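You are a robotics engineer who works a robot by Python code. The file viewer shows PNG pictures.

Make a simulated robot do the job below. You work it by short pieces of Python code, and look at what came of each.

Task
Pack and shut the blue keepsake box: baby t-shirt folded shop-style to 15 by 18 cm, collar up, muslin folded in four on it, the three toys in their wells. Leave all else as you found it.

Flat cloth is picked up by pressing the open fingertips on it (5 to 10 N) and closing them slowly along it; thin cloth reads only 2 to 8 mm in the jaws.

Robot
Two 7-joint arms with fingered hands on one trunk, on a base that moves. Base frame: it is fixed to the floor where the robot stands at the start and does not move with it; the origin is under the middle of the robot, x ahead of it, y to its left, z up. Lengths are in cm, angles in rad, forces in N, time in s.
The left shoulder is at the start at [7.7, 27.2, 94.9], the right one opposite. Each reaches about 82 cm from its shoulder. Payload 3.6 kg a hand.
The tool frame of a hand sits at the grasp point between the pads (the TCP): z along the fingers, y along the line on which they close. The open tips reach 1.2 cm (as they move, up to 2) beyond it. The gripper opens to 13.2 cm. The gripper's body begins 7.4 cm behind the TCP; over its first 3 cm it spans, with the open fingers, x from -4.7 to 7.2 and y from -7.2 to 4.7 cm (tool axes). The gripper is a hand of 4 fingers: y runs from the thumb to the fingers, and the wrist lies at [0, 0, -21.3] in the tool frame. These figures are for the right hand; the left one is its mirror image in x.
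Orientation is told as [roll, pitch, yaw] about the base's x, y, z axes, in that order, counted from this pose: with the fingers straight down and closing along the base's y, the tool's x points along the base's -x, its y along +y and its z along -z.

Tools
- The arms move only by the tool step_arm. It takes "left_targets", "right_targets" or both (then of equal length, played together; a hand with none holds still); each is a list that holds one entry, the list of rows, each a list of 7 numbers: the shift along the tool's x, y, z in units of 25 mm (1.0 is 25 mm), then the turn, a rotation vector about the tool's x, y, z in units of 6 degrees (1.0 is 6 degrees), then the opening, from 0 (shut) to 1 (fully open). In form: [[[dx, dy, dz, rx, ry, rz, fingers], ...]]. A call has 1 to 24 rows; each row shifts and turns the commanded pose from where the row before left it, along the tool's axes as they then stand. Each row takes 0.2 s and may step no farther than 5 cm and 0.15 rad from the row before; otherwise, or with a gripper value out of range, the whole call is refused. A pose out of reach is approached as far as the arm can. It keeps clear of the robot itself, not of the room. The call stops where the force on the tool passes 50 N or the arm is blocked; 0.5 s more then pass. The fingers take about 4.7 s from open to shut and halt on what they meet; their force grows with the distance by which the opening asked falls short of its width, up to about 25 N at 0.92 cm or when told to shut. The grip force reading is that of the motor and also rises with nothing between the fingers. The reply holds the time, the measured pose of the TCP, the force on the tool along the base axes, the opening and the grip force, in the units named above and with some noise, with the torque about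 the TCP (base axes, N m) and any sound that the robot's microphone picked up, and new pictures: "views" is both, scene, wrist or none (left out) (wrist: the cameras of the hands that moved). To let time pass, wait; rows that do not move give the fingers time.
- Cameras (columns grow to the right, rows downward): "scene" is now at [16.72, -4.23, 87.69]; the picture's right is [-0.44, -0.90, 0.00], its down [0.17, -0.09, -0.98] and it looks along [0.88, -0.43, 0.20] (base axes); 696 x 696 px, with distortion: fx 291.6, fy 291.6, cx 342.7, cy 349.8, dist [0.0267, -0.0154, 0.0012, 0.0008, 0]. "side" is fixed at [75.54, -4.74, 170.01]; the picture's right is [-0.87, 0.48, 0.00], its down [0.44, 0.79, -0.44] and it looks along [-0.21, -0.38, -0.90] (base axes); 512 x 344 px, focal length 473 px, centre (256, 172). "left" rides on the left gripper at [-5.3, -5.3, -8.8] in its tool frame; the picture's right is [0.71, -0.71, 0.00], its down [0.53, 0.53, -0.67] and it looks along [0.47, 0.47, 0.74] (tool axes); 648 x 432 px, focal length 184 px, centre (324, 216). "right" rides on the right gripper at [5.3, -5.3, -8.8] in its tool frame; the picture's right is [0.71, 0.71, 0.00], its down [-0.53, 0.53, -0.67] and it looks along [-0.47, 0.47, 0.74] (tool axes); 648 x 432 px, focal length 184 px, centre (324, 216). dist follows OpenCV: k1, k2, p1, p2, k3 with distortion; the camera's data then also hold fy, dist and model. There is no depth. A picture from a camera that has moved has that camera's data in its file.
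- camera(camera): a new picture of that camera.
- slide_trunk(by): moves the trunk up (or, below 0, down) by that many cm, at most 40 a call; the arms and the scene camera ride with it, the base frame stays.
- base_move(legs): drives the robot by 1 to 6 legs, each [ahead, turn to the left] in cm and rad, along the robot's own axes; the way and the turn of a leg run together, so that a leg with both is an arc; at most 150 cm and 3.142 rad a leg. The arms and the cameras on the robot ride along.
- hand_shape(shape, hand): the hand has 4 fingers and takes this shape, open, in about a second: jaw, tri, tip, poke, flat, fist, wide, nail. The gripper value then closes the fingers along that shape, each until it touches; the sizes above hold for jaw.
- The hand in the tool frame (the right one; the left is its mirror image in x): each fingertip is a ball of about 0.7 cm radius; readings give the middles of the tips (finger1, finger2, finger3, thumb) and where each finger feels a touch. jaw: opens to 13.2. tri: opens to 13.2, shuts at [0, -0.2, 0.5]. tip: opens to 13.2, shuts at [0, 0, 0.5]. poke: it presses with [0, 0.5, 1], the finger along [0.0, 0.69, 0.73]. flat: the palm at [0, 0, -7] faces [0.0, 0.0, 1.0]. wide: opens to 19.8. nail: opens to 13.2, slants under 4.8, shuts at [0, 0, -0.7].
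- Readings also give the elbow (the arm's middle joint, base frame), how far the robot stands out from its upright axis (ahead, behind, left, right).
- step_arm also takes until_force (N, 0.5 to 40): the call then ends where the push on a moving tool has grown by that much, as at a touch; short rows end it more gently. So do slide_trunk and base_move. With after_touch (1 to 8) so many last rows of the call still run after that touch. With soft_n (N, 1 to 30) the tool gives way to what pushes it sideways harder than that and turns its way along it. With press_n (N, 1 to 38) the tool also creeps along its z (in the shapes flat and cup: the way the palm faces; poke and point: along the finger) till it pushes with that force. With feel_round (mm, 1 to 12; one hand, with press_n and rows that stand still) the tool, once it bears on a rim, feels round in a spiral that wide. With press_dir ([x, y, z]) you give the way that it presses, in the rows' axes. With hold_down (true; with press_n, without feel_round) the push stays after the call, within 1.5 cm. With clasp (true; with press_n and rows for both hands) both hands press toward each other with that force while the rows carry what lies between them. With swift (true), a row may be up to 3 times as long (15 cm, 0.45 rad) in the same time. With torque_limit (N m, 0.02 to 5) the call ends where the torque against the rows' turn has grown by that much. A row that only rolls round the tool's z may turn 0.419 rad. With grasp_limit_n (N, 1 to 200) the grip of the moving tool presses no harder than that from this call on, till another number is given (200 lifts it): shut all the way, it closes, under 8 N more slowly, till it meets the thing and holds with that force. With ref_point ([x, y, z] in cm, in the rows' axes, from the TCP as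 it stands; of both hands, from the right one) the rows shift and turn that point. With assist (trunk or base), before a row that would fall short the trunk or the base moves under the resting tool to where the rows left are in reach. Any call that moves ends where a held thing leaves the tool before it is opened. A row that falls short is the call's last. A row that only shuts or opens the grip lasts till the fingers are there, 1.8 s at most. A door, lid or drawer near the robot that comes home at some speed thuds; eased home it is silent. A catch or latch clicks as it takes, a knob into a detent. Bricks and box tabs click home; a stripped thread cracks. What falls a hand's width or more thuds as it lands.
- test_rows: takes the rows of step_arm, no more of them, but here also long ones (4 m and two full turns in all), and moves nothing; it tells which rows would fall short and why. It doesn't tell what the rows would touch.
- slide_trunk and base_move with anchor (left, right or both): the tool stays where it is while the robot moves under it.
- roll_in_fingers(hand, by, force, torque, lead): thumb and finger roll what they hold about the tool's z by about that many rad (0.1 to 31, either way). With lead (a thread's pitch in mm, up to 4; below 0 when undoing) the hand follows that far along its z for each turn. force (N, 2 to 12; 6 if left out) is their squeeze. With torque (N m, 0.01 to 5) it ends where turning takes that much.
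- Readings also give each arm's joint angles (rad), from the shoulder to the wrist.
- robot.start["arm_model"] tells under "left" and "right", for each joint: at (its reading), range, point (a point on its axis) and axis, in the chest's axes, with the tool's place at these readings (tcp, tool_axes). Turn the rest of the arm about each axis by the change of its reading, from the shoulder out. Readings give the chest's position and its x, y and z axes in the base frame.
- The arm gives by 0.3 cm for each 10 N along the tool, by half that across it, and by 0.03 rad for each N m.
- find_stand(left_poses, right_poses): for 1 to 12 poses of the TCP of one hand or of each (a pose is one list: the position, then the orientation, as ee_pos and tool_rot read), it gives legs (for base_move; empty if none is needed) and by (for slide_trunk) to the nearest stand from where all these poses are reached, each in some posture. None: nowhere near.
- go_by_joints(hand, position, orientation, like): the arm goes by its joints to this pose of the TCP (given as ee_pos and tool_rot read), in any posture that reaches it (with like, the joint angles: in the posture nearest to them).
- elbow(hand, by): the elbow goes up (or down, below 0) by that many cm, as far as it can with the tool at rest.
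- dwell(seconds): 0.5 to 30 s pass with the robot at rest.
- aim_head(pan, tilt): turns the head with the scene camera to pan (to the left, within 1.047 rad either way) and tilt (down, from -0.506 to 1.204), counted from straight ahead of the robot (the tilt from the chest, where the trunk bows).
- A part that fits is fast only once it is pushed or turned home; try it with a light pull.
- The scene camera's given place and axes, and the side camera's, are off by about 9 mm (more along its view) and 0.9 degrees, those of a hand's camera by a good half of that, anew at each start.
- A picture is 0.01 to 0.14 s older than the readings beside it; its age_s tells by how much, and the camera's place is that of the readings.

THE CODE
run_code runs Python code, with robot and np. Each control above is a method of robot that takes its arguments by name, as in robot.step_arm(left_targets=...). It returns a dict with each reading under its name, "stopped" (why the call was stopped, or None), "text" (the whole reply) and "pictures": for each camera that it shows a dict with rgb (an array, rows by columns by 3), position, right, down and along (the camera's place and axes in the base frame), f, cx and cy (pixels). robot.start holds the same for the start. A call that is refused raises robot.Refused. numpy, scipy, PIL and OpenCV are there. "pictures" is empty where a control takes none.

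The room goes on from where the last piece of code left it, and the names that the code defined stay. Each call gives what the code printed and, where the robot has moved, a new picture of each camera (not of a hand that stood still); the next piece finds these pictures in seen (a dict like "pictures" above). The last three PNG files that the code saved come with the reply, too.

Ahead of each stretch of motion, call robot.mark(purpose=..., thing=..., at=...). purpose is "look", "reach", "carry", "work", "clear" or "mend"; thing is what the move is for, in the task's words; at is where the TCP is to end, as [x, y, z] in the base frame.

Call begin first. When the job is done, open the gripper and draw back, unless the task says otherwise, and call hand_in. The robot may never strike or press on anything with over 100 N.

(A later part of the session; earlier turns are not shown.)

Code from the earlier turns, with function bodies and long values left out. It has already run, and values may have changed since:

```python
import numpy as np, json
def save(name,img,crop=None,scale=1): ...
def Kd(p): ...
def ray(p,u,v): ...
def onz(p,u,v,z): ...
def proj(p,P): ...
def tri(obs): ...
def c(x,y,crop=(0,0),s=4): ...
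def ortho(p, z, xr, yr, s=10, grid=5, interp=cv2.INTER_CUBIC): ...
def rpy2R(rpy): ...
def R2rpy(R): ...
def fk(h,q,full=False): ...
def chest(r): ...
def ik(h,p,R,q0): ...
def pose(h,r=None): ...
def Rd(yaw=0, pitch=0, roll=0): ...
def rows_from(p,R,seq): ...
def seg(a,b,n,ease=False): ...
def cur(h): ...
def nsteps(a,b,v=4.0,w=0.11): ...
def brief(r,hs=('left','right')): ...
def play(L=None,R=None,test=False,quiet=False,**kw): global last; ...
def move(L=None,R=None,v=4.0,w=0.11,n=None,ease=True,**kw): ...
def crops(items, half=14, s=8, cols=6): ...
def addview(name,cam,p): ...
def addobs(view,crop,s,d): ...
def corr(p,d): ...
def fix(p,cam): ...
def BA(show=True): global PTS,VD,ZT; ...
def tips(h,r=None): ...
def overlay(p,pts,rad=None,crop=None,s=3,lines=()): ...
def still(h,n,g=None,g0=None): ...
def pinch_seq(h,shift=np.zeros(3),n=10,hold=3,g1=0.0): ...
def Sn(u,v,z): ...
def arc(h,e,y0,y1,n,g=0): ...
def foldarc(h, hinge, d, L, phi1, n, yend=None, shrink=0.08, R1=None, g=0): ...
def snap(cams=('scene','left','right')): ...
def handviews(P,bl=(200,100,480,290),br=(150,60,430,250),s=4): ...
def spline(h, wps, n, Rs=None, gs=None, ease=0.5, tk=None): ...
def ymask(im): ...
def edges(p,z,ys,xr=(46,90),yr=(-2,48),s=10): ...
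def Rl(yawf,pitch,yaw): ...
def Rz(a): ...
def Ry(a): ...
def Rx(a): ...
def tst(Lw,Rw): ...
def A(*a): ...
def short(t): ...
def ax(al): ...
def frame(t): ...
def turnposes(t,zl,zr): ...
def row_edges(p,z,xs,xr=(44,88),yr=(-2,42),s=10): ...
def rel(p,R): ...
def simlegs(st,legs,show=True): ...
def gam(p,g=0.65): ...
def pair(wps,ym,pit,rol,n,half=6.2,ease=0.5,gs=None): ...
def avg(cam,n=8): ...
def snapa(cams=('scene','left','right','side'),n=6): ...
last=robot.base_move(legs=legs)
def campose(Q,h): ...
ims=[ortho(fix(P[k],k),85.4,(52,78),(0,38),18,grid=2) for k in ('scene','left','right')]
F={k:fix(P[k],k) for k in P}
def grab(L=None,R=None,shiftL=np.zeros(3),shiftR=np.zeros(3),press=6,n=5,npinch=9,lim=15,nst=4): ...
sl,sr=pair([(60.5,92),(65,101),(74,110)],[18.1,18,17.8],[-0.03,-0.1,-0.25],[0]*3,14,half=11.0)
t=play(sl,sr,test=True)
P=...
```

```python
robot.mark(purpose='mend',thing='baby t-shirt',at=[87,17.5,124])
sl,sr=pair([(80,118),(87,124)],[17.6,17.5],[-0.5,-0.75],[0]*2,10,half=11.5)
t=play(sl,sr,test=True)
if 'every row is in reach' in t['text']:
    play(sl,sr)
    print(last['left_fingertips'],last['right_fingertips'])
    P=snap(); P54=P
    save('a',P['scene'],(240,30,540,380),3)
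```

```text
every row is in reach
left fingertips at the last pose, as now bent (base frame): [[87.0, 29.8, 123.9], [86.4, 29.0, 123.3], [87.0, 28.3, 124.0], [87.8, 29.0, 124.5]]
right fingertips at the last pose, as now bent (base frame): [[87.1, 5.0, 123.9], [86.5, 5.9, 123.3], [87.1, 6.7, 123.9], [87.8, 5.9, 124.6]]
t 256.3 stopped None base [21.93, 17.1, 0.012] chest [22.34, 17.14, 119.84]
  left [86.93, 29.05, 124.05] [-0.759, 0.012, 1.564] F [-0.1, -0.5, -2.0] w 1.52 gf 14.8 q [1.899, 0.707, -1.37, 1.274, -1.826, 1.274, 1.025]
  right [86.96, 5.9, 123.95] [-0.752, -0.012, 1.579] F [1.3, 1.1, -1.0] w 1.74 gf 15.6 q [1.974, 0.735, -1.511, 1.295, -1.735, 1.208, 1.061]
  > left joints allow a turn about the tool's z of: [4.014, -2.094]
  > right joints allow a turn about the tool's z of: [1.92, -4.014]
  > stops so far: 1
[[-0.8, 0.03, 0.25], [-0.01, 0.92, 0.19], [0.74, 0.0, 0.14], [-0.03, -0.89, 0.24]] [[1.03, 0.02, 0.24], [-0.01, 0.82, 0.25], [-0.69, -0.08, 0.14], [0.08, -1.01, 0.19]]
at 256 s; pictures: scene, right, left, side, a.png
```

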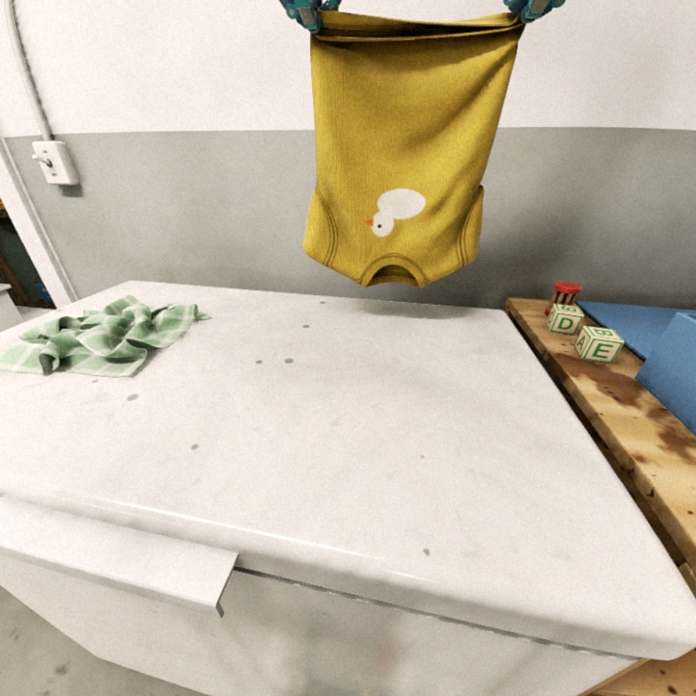

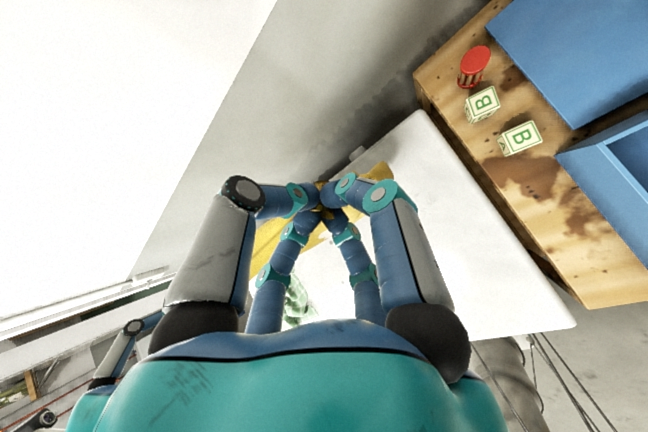

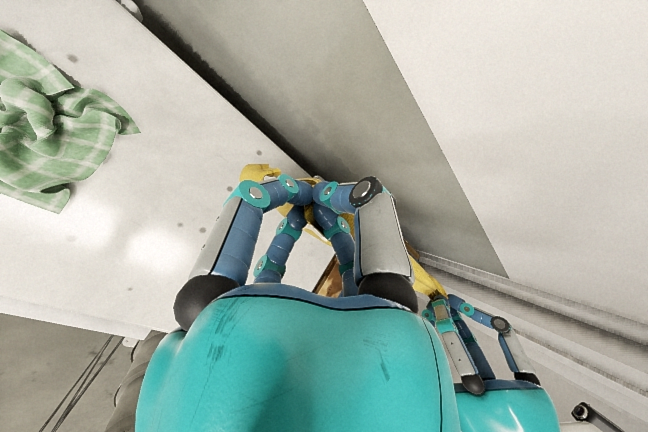

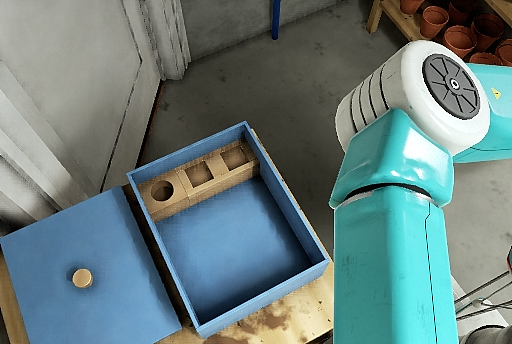

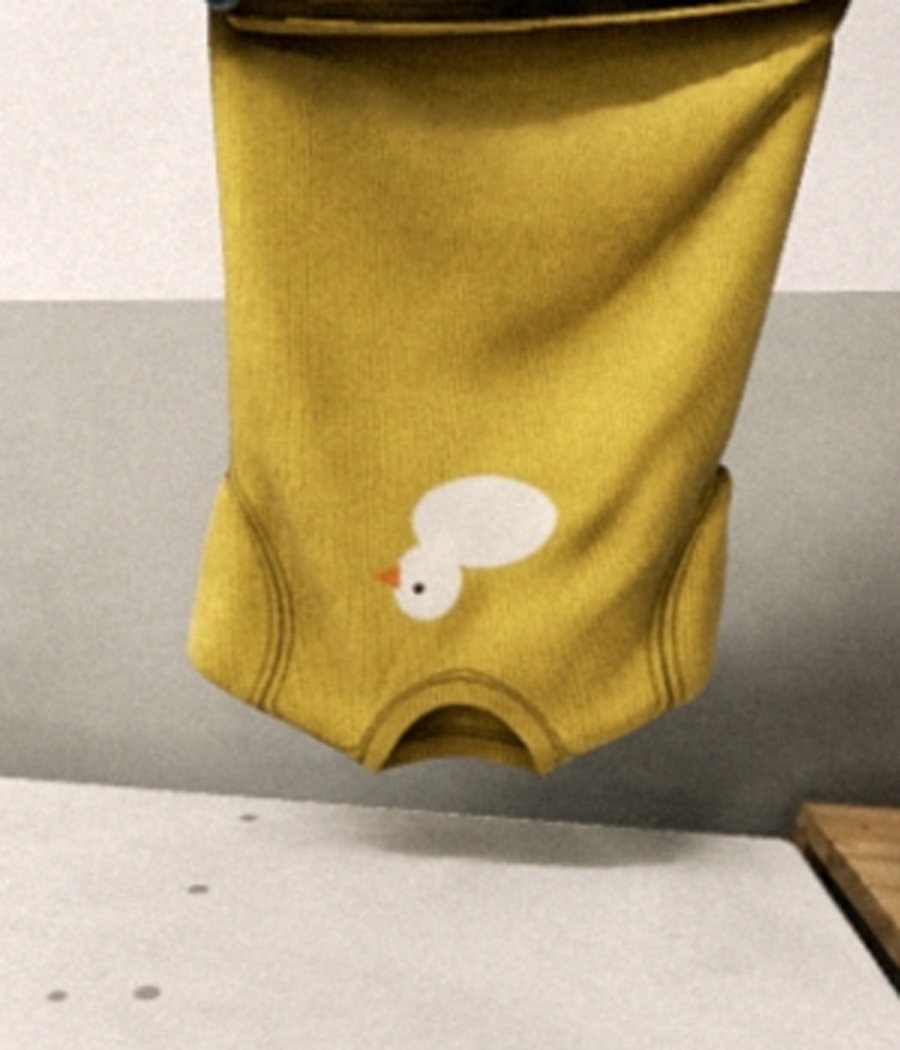

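```python
robot.mark(purpose='mend',thing='baby t-shirt',at=[55,17.5,87])
sl,sr=pair([(88,121.5),(86.5,118),(79.5,111.5),(70,102.8),(61,94),(56.5,89),(55,87)],[17.5]*7,[-0.75,-0.7,-0.5,-0.3,-0.12,-0.05,-0.03],[0]*7,24,half=11.6)
t=play(sl,sr,test=True)
if 'every row is in reach' in t['text']:
    play(sl,sr)
    P=snap(); P55=P
    save('a',P['scene'],(170,280,600,580),3)
    save('b',np.hstack([ortho(fix(P[k],k),85.4,(50,94),(-6,42),12,grid=2) for k in ('scene','left','right')]))
```

```text
every row is in reach
left fingertips at the last pose, as now bent (base frame): [[54.9, 29.9, 86.8], [54.0, 29.1, 86.9], [54.9, 28.4, 86.9], [55.8, 29.1, 86.9]]
right fingertips at the last pose, as now bent (base frame): [[55.1, 4.9, 86.8], [54.2, 5.9, 86.8], [55.0, 6.6, 87.0], [56.0, 5.9, 86.9]]
t 262.1 stopped None base [21.93, 17.1, 0.012] chest [22.32, 17.13, 119.51]
  left [54.87, 29.18, 87.11] [-0.024, 0.017, 1.572] F [0.0, -0.5, -0.1] w 1.5 gf 14.5 q [1.389, 0.726, -1.628, 2.114, -1.866, 1.234, 1.707]
  right [55.05, 5.87, 87.06] [-0.029, -0.017, 1.572] F [0.1, 0.2, -0.8] w 1.74 gf 14.9 q [1.499, 0.714, -1.751, 2.119, -1.84, 1.124, 1.772]
  > left joints allow a turn about the tool's z of: [4.887, -1.745]
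  > right joints allow a turn about the tool's z of: [1.571, -4.887]
  > stops so far: 1
at 262 s; pictures: scene, right, left, side, a.png, b.png
```

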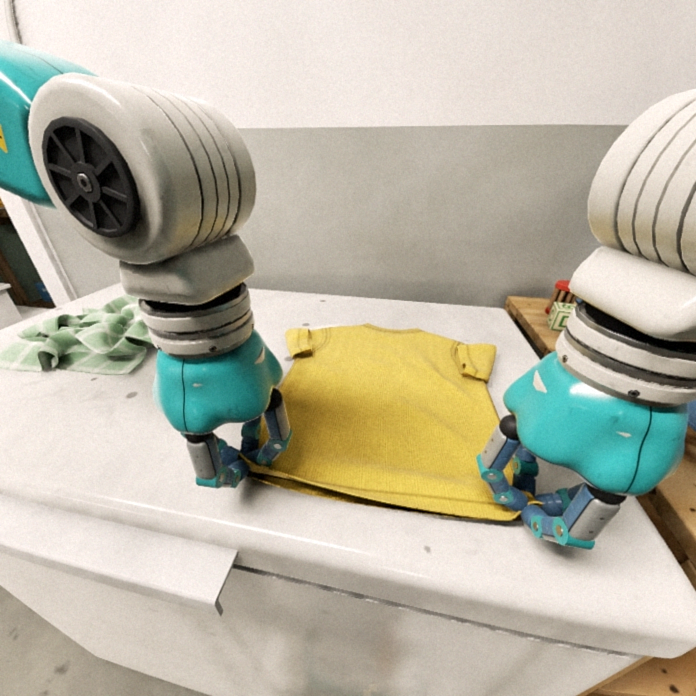

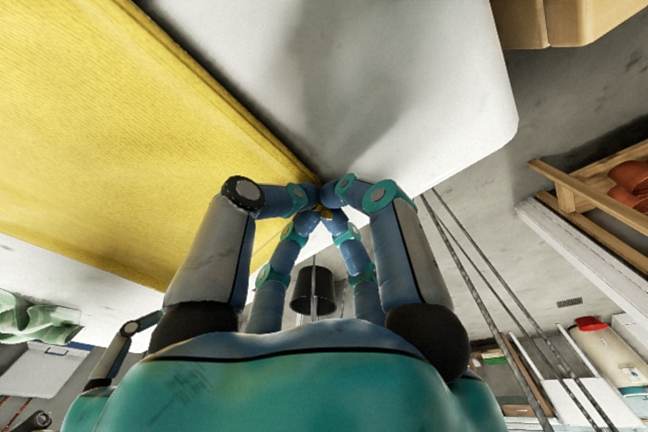

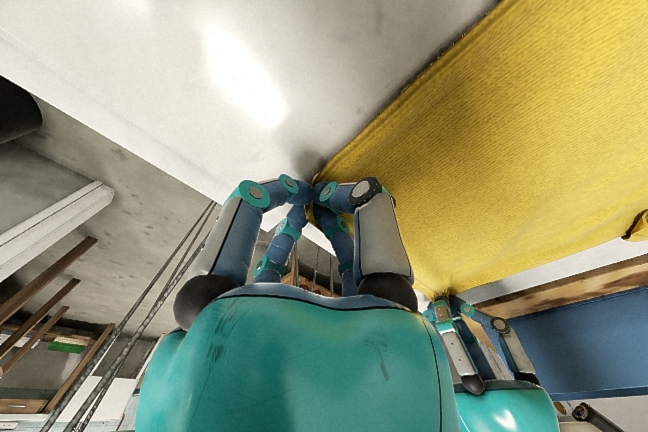

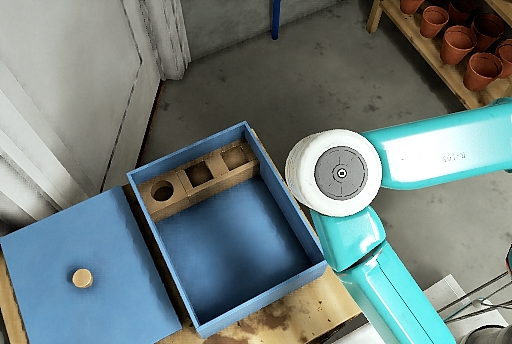

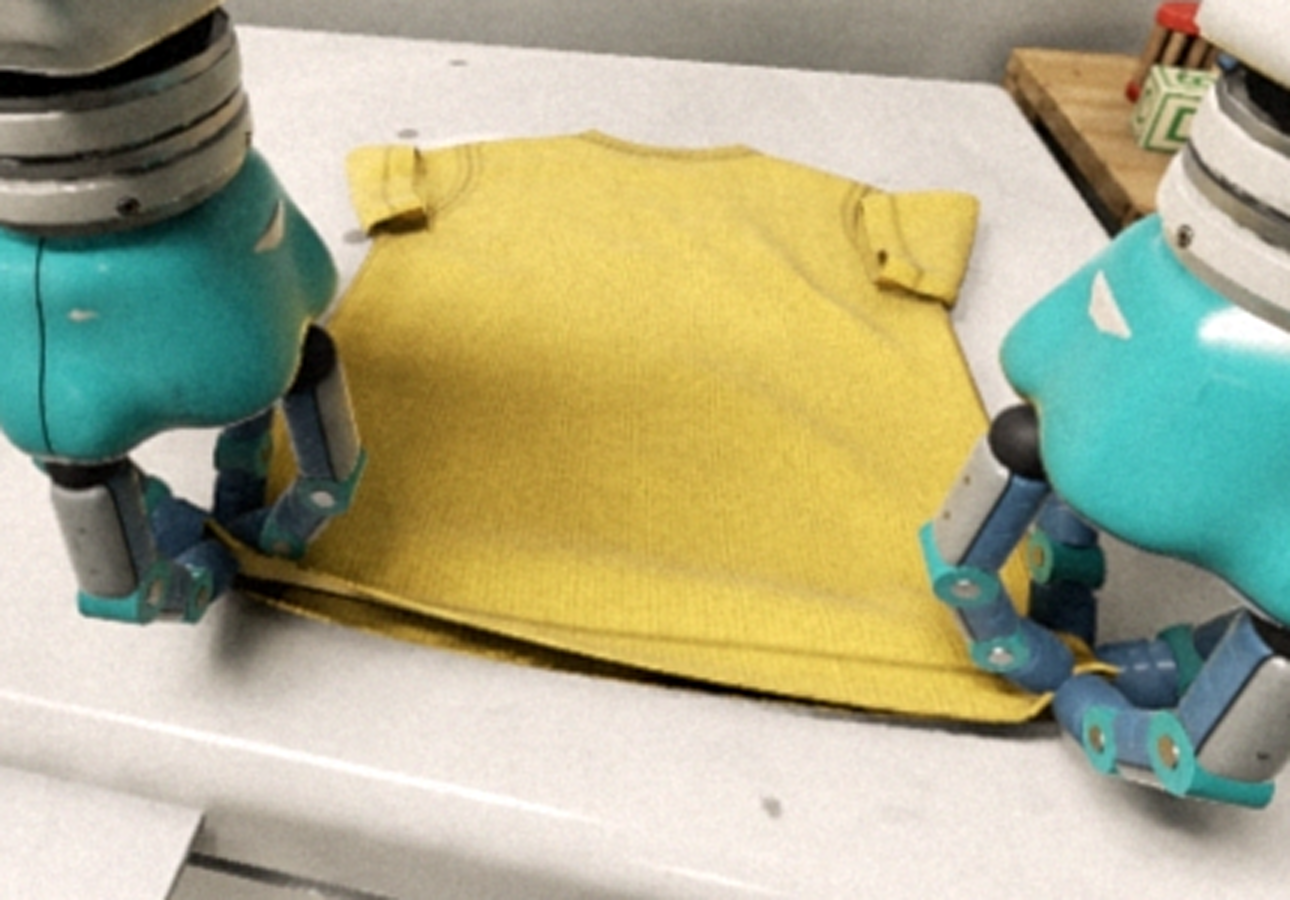

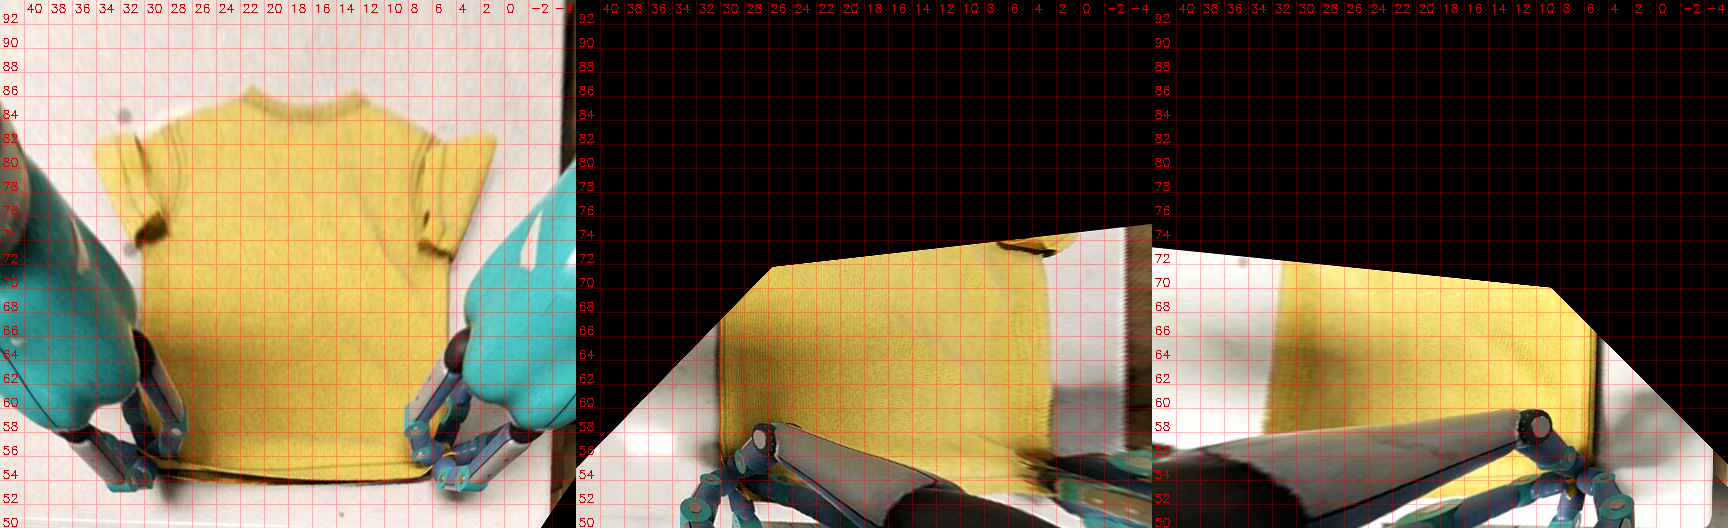

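```python
robot.mark(purpose='work',thing='baby t-shirt',at=[55.7,17.5,88])
cc=17.5
W=[(55.0,10.6,89.2),(55.2,8.1,90.4),(55.5,5.8,89.5),(55.7,4.5,88.1)]
tl=[0.0,0.02,0.12,0.22]; yw=[0.05,0.15,0.28,0.35]
sl=spline('left',[A(x,cc+d,z) for x,d,z in W],12,Rs=[Rd(np.pi/2+y,0,-t) for y,t in zip(yw,tl)])
sr=spline('right',[A(x,cc-d,z) for x,d,z in W],12,Rs=[Rd(np.pi/2+y,0,t) for y,t in zip(yw,tl)])
t=play(sl,sr,test=True)
if 'every row is in reach' in t['text']:
    play(sl,sr)
    P=snap(); P56=P
    save('a',P['scene'],(170,280,600,580),3)
    save('b',np.hstack([ortho(fix(P[k],k),85.8,(50,80),(2,34),18,grid=2) for k in ('scene','left','right')]))
```

```text
every row is in reach
left fingertips at the last pose, as now bent (base frame): [[55.4, 22.6, 87.6], [54.8, 21.6, 88.0], [55.9, 21.2, 88.0], [56.5, 22.2, 87.8]]
right fingertips at the last pose, as now bent (base frame): [[56.0, 12.2, 87.6], [54.9, 12.8, 87.9], [55.5, 13.7, 88.2], [56.6, 13.4, 88.0]]
t 265.1 stopped None base [21.93, 17.1, 0.012] chest [22.31, 17.15, 119.77]
  left [55.65, 21.96, 88.14] [0.072, 0.204, 1.922] F [0.0, 0.2, -0.6] w 1.48 gf 14.8 q [1.319, 0.634, -1.508, 2.016, -1.862, 1.141, 2.011]
  right [55.77, 13.0, 88.1] [-0.073, -0.206, 1.925] F [0.0, -0.1, -0.7] w 1.72 gf 15.3 q [1.475, 0.634, -1.677, 2.019, -1.808, 0.976, 1.395]
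  > left joints allow a turn about the tool's z of: [5.061, -1.047]
  > right joints allow a turn about the tool's z of: [2.094, -4.538]
  > stops so far: 1
at 265 s; pictures: scene, right, left, side, a.png, b.png
```

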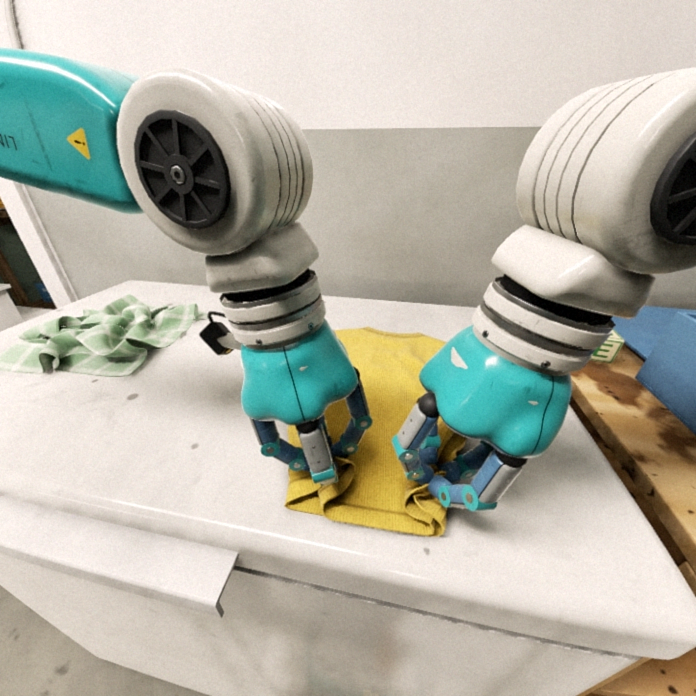

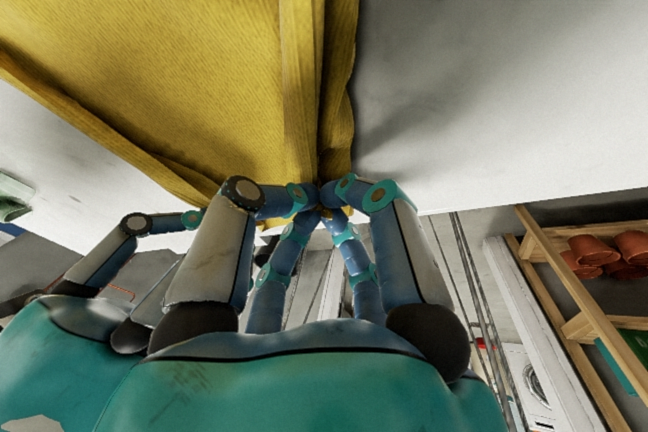

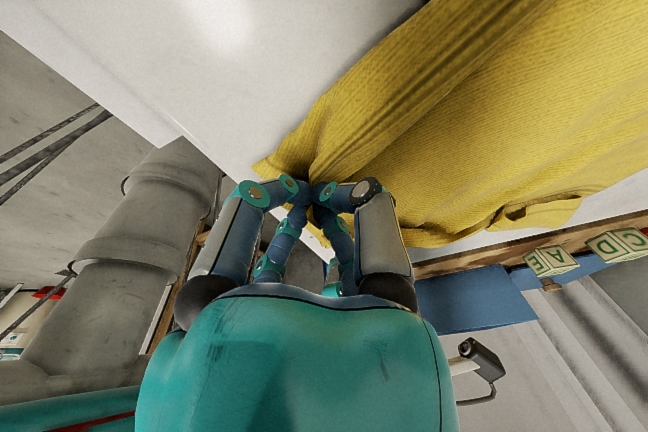

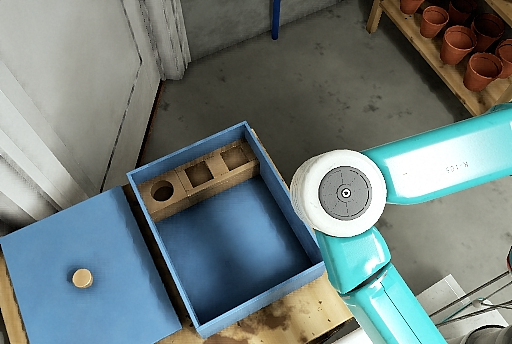

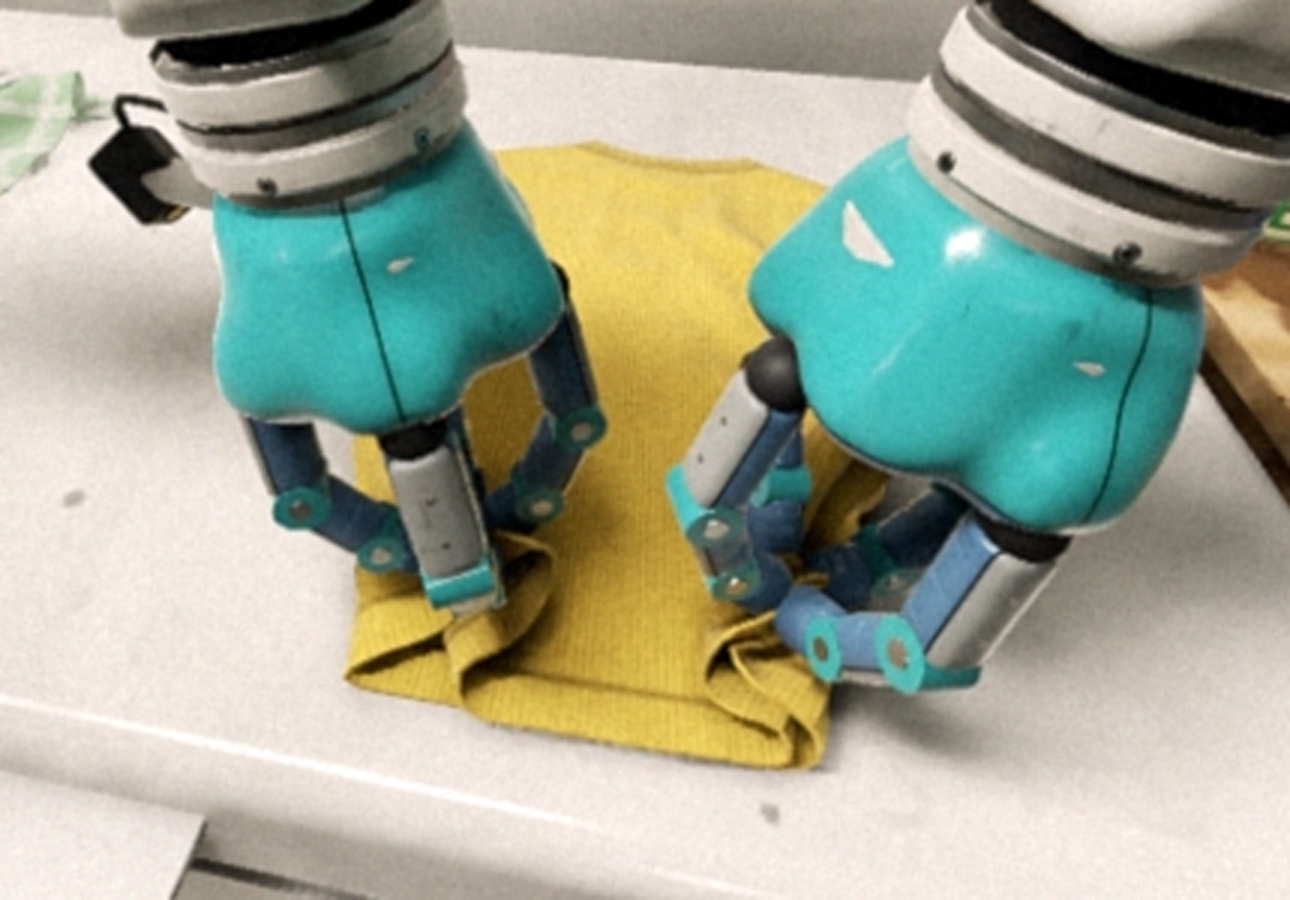

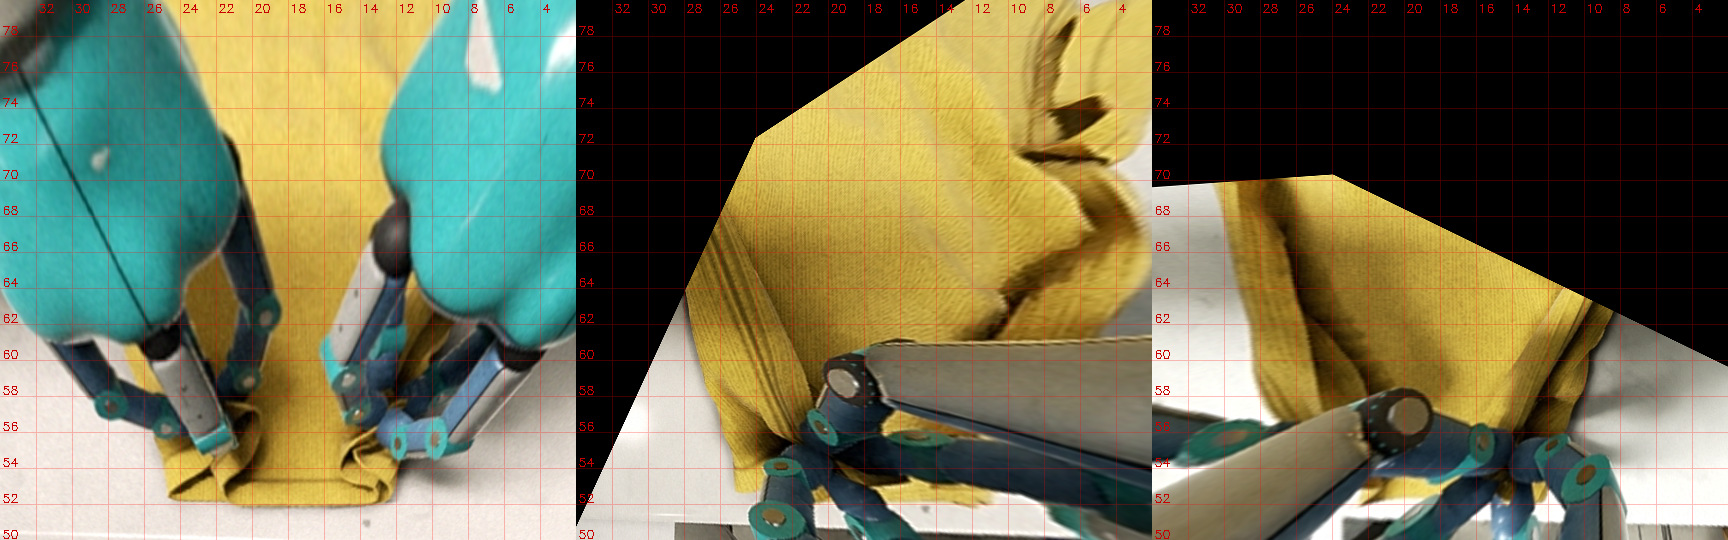

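```python
robot.mark(purpose='work',thing='baby t-shirt',at=[55.3,19.6,87.9])
RL=Rd(np.pi/2+0.35,0,-0.26)
sl=spline('left',[A(55.3,20.3,87.9),A(55.2,20.0,87.9),A(55.2,19.6,87.9),A(55.2,19.4,87.9)],8,Rs=[RL]*4,gs=[0,0.15,0.2,0.2],tk=[3,4.5,6,8],ease=0)
sl=[(p,R,(0 if g<0.09 else max(g,0.15))) for p,R,g in sl]
t=play(sl,None,test=True)
if 'every row is in reach' in t['text']:
    play(sl,None)
    P=snap(); P57=P
    save('a',P['scene'],(240,380,540,580),4)
    save('b',handviews(P,(200,20,480,290),(150,20,430,290),3))
```

```text
every row is in reach
left fingertips at the last pose, as now bent (base frame): [[55.0, 20.0, 87.4], [54.5, 19.0, 87.7], [55.4, 18.8, 87.8], [56.1, 19.6, 87.6]]
t 267.0 stopped None base [21.93, 17.1, 0.012] chest [22.31, 17.14, 119.77]
  left [55.23, 19.36, 87.87] [0.094, 0.246, 1.934] F [-0.2, 0.1, -0.9] w 2.76 gf 0.0 q [1.302, 0.576, -1.494, 1.984, -1.888, 1.117, 2.04]
  > left joints allow a turn about the tool's z of: [5.236, -1.571]
  > stops so far: 1
at 267 s; pictures: scene, left, side, a.png, b.png
```

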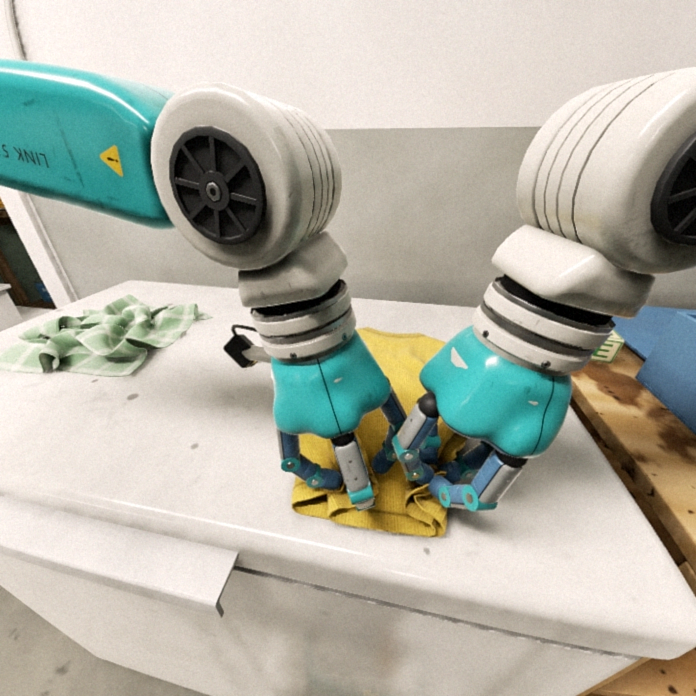

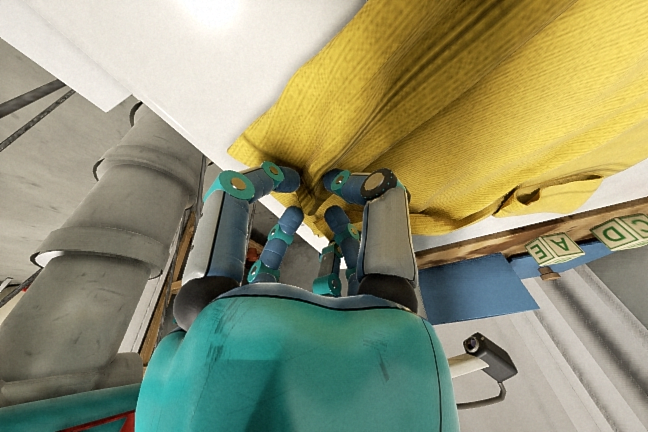

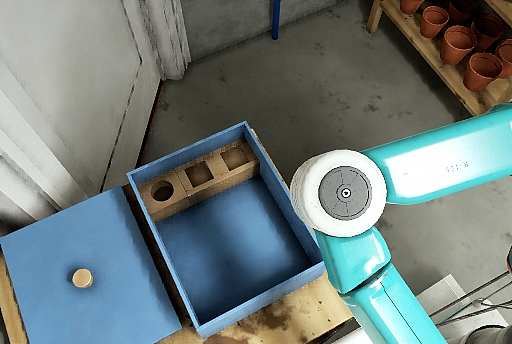

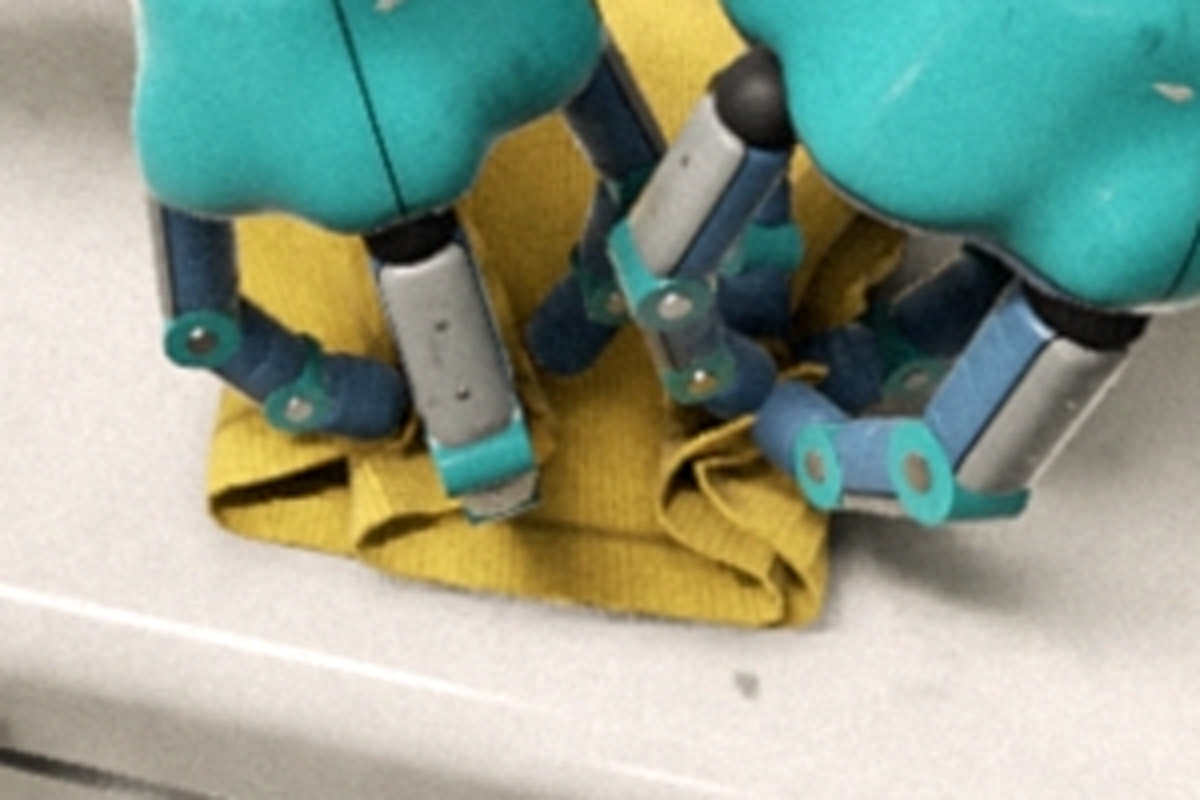

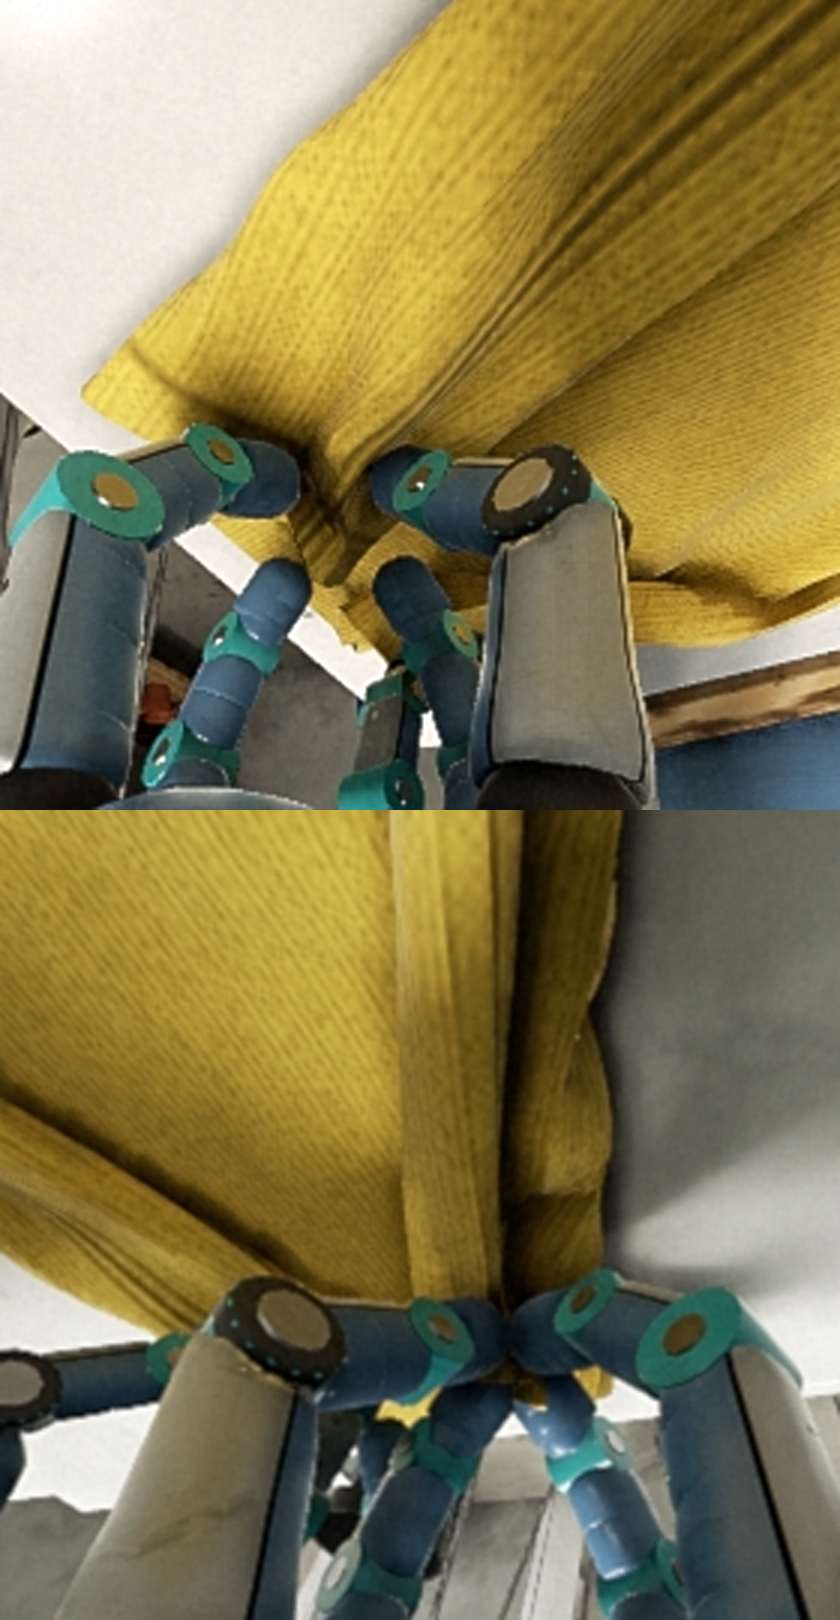

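```python
robot.mark(purpose='reach',thing='baby t-shirt',at=[75,32,93])
sl=spline('left',[A(55.3,20.2,91),A(60,25,95),A(70,31,95),A(75,32.5,93)],12,Rs=[RL,Rd(np.pi/2+0.25,0,-0.2),Rd(np.pi/2+0.1,-0.05,-0.05),Rd(np.pi/2,-0.08,0)],gs=[0.2,0.22,0.26,0.27])
t=play(sl,None,test=True)
if 'every row is in reach' in t['text']:
    play(sl,None)
    P=snap(); P58=P
    save('a',P['scene'],(200,280,560,580),3.6)
    save('b',np.hstack([ortho(fix(P[k],k),85.8,(50,90),(0,38),16,grid=2) for k in ('scene','left')]))
```

```text
every row is in reach
left fingertips at the last pose, as now bent (base frame): [[75.0, 34.5, 92.5], [73.1, 32.5, 92.4], [75.1, 30.5, 92.4], [77.0, 32.5, 92.7]]
t 269.8 stopped None base [21.93, 17.1, 0.012] chest [22.32, 17.14, 119.8]
  left [74.99, 32.48, 93.06] [-0.08, 0.0, 1.574] F [-0.1, -0.2, -0.4] w 3.68 gf 0.0 q [1.45, 0.679, -1.461, 1.417, -1.62, 1.311, 1.028]
  > left joints allow a turn about the tool's z of: [4.014, -1.92]
  > stops so far: 1
at 270 s; pictures: scene, left, side, a.png, b.png
```

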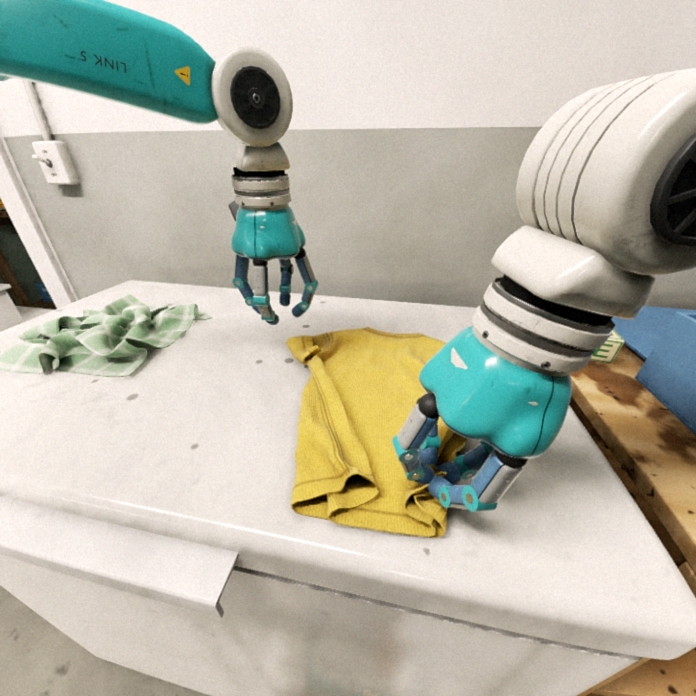

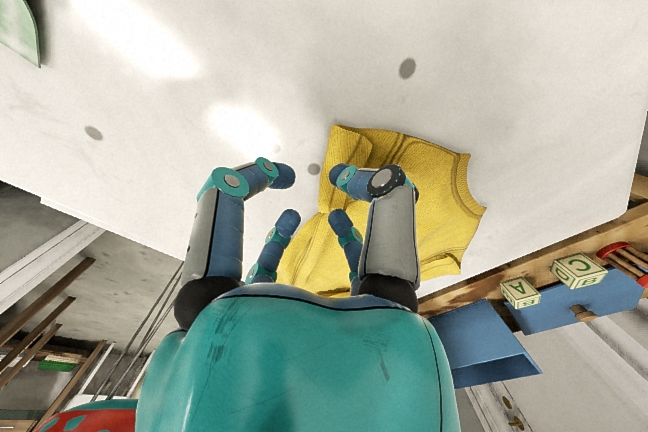

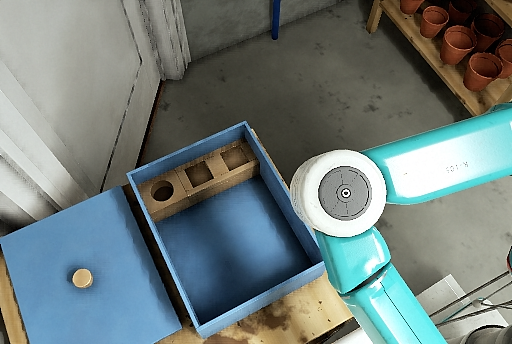

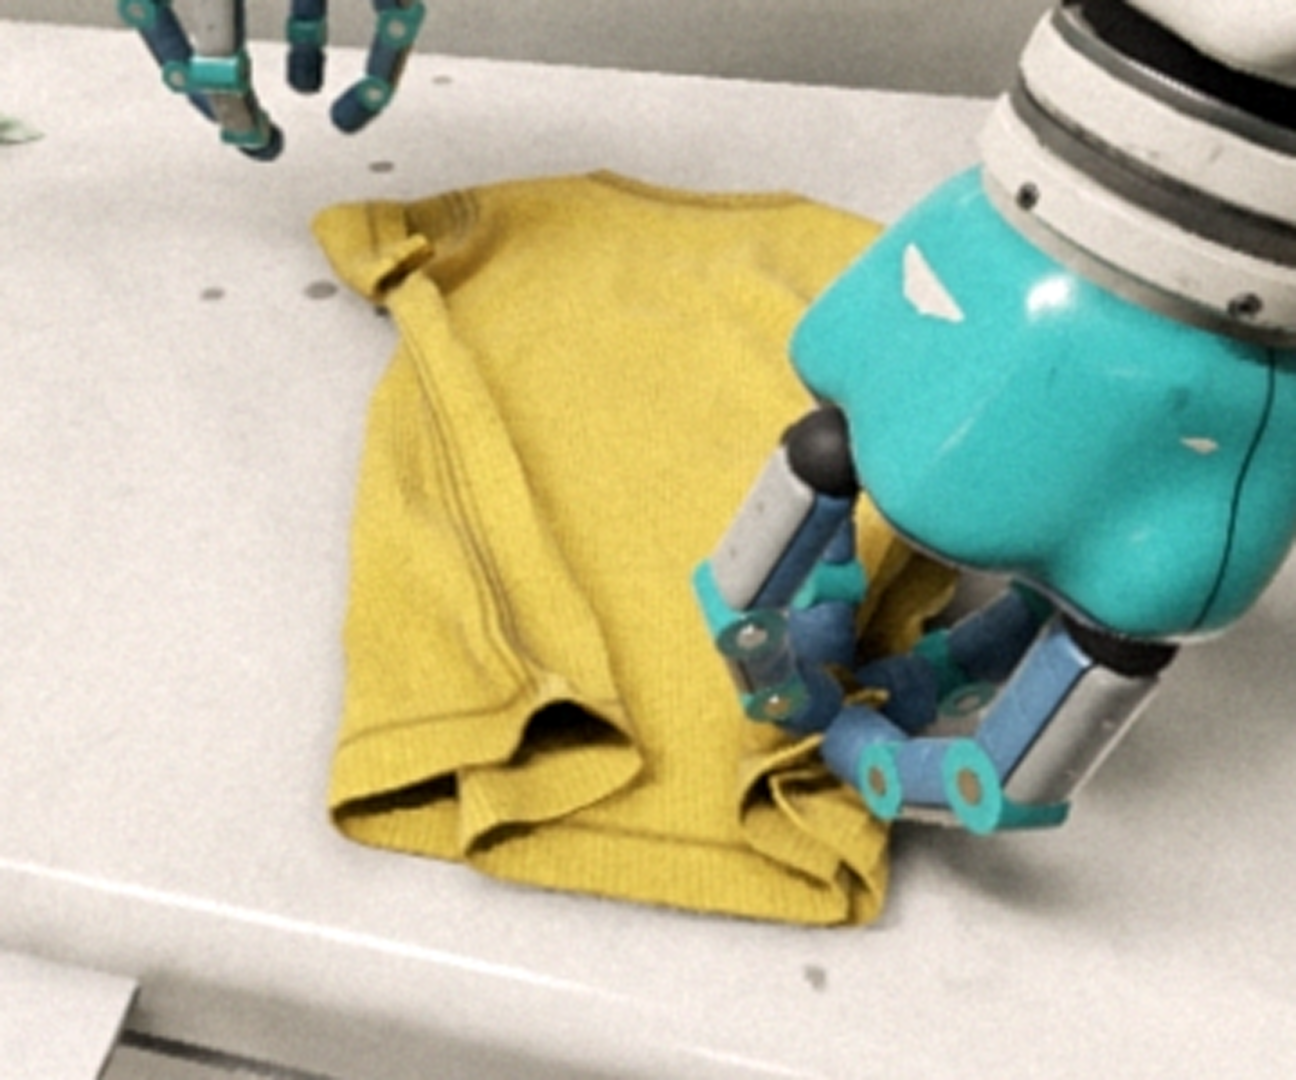

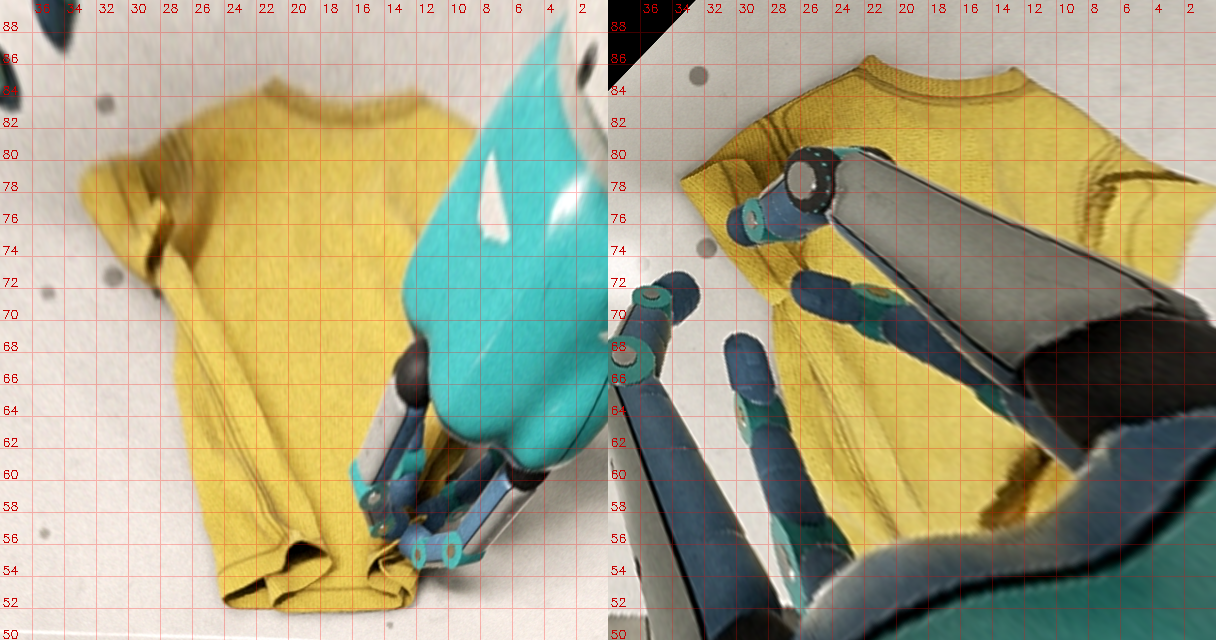

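```python
robot.mark(purpose='reach',thing='baby t-shirt',at=[78.55,31.7,86.3])
Rs_=Rd(np.pi/2+0.55,0.0,-0.05)
sl=spline('left',[A(78.2,31.9,90),A(78.55,31.7,86.7)],8,Rs=[Rd(np.pi/2+0.45,0,-0.04),Rs_],gs=[0.26,0.26])
t=play(sl,None,test=True)
if 'every row is in reach' in t['text']:
    play(sl,None,quiet=True)
    play(still('left',4),None,press_n=6)
    play(pinch_seq('left',A(0,-0.9,0),n=9),None,press_n=6,grasp_limit_n=15)
    print(last['left_fingertips'])
    P=snap(); P59=P
    save('a',P['scene'],(200,250,460,480),4.5)
    save('b',P['left'],(200,100,480,300),4)
```

```text
every row is in reach
left fingertips at the last pose, as now bent (base frame): [[77.3, 33.7, 86.1], [76.5, 30.4, 86.2], [79.8, 29.6, 86.3], [80.7, 33.0, 86.1]]
t 273.1 stopped None base [21.93, 17.1, 0.012] chest [22.26, 17.14, 119.81]
  left [78.58, 31.65, 86.29] [0.026, 0.044, 2.119] F [0.0, 0.7, 5.7] w 3.4 gf 0.0 q [1.353, 0.471, -1.449, 0.976, -1.552, 1.262, 1.29]
  > left_mean force: [0.02, 0.27, 3.27]
  > right_mean force: [-0.2, -0.07, -0.68]
  > left joints allow a turn about the tool's z of: [4.189, -1.745]
  > stops so far: 1
t 275.7 stopped None base [21.93, 17.1, 0.012] chest [22.26, 17.13, 119.8]
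  left [78.64, 30.79, 86.08] [0.025, 0.042, 2.119] F [-0.3, 1.0, 6.3] w 1.42 gf 15.1 q [1.356, 0.442, -1.45, 0.946, -1.553, 1.262, 1.292]
  > left_mean force: [-0.4, 1.02, 5.37]
  > right_mean force: [-0.2, -0.05, -0.74]
  > left joints allow a turn about the tool's z of: [4.189, -1.745]
  > stops so far: 1
[[-1.01, -0.03, 0.27], [0.0, 0.89, 0.18], [0.98, -0.04, 0.2], [0.01, -0.8, 0.32]]
at 276 s; pictures: scene, left, side, a.png, b.png
```

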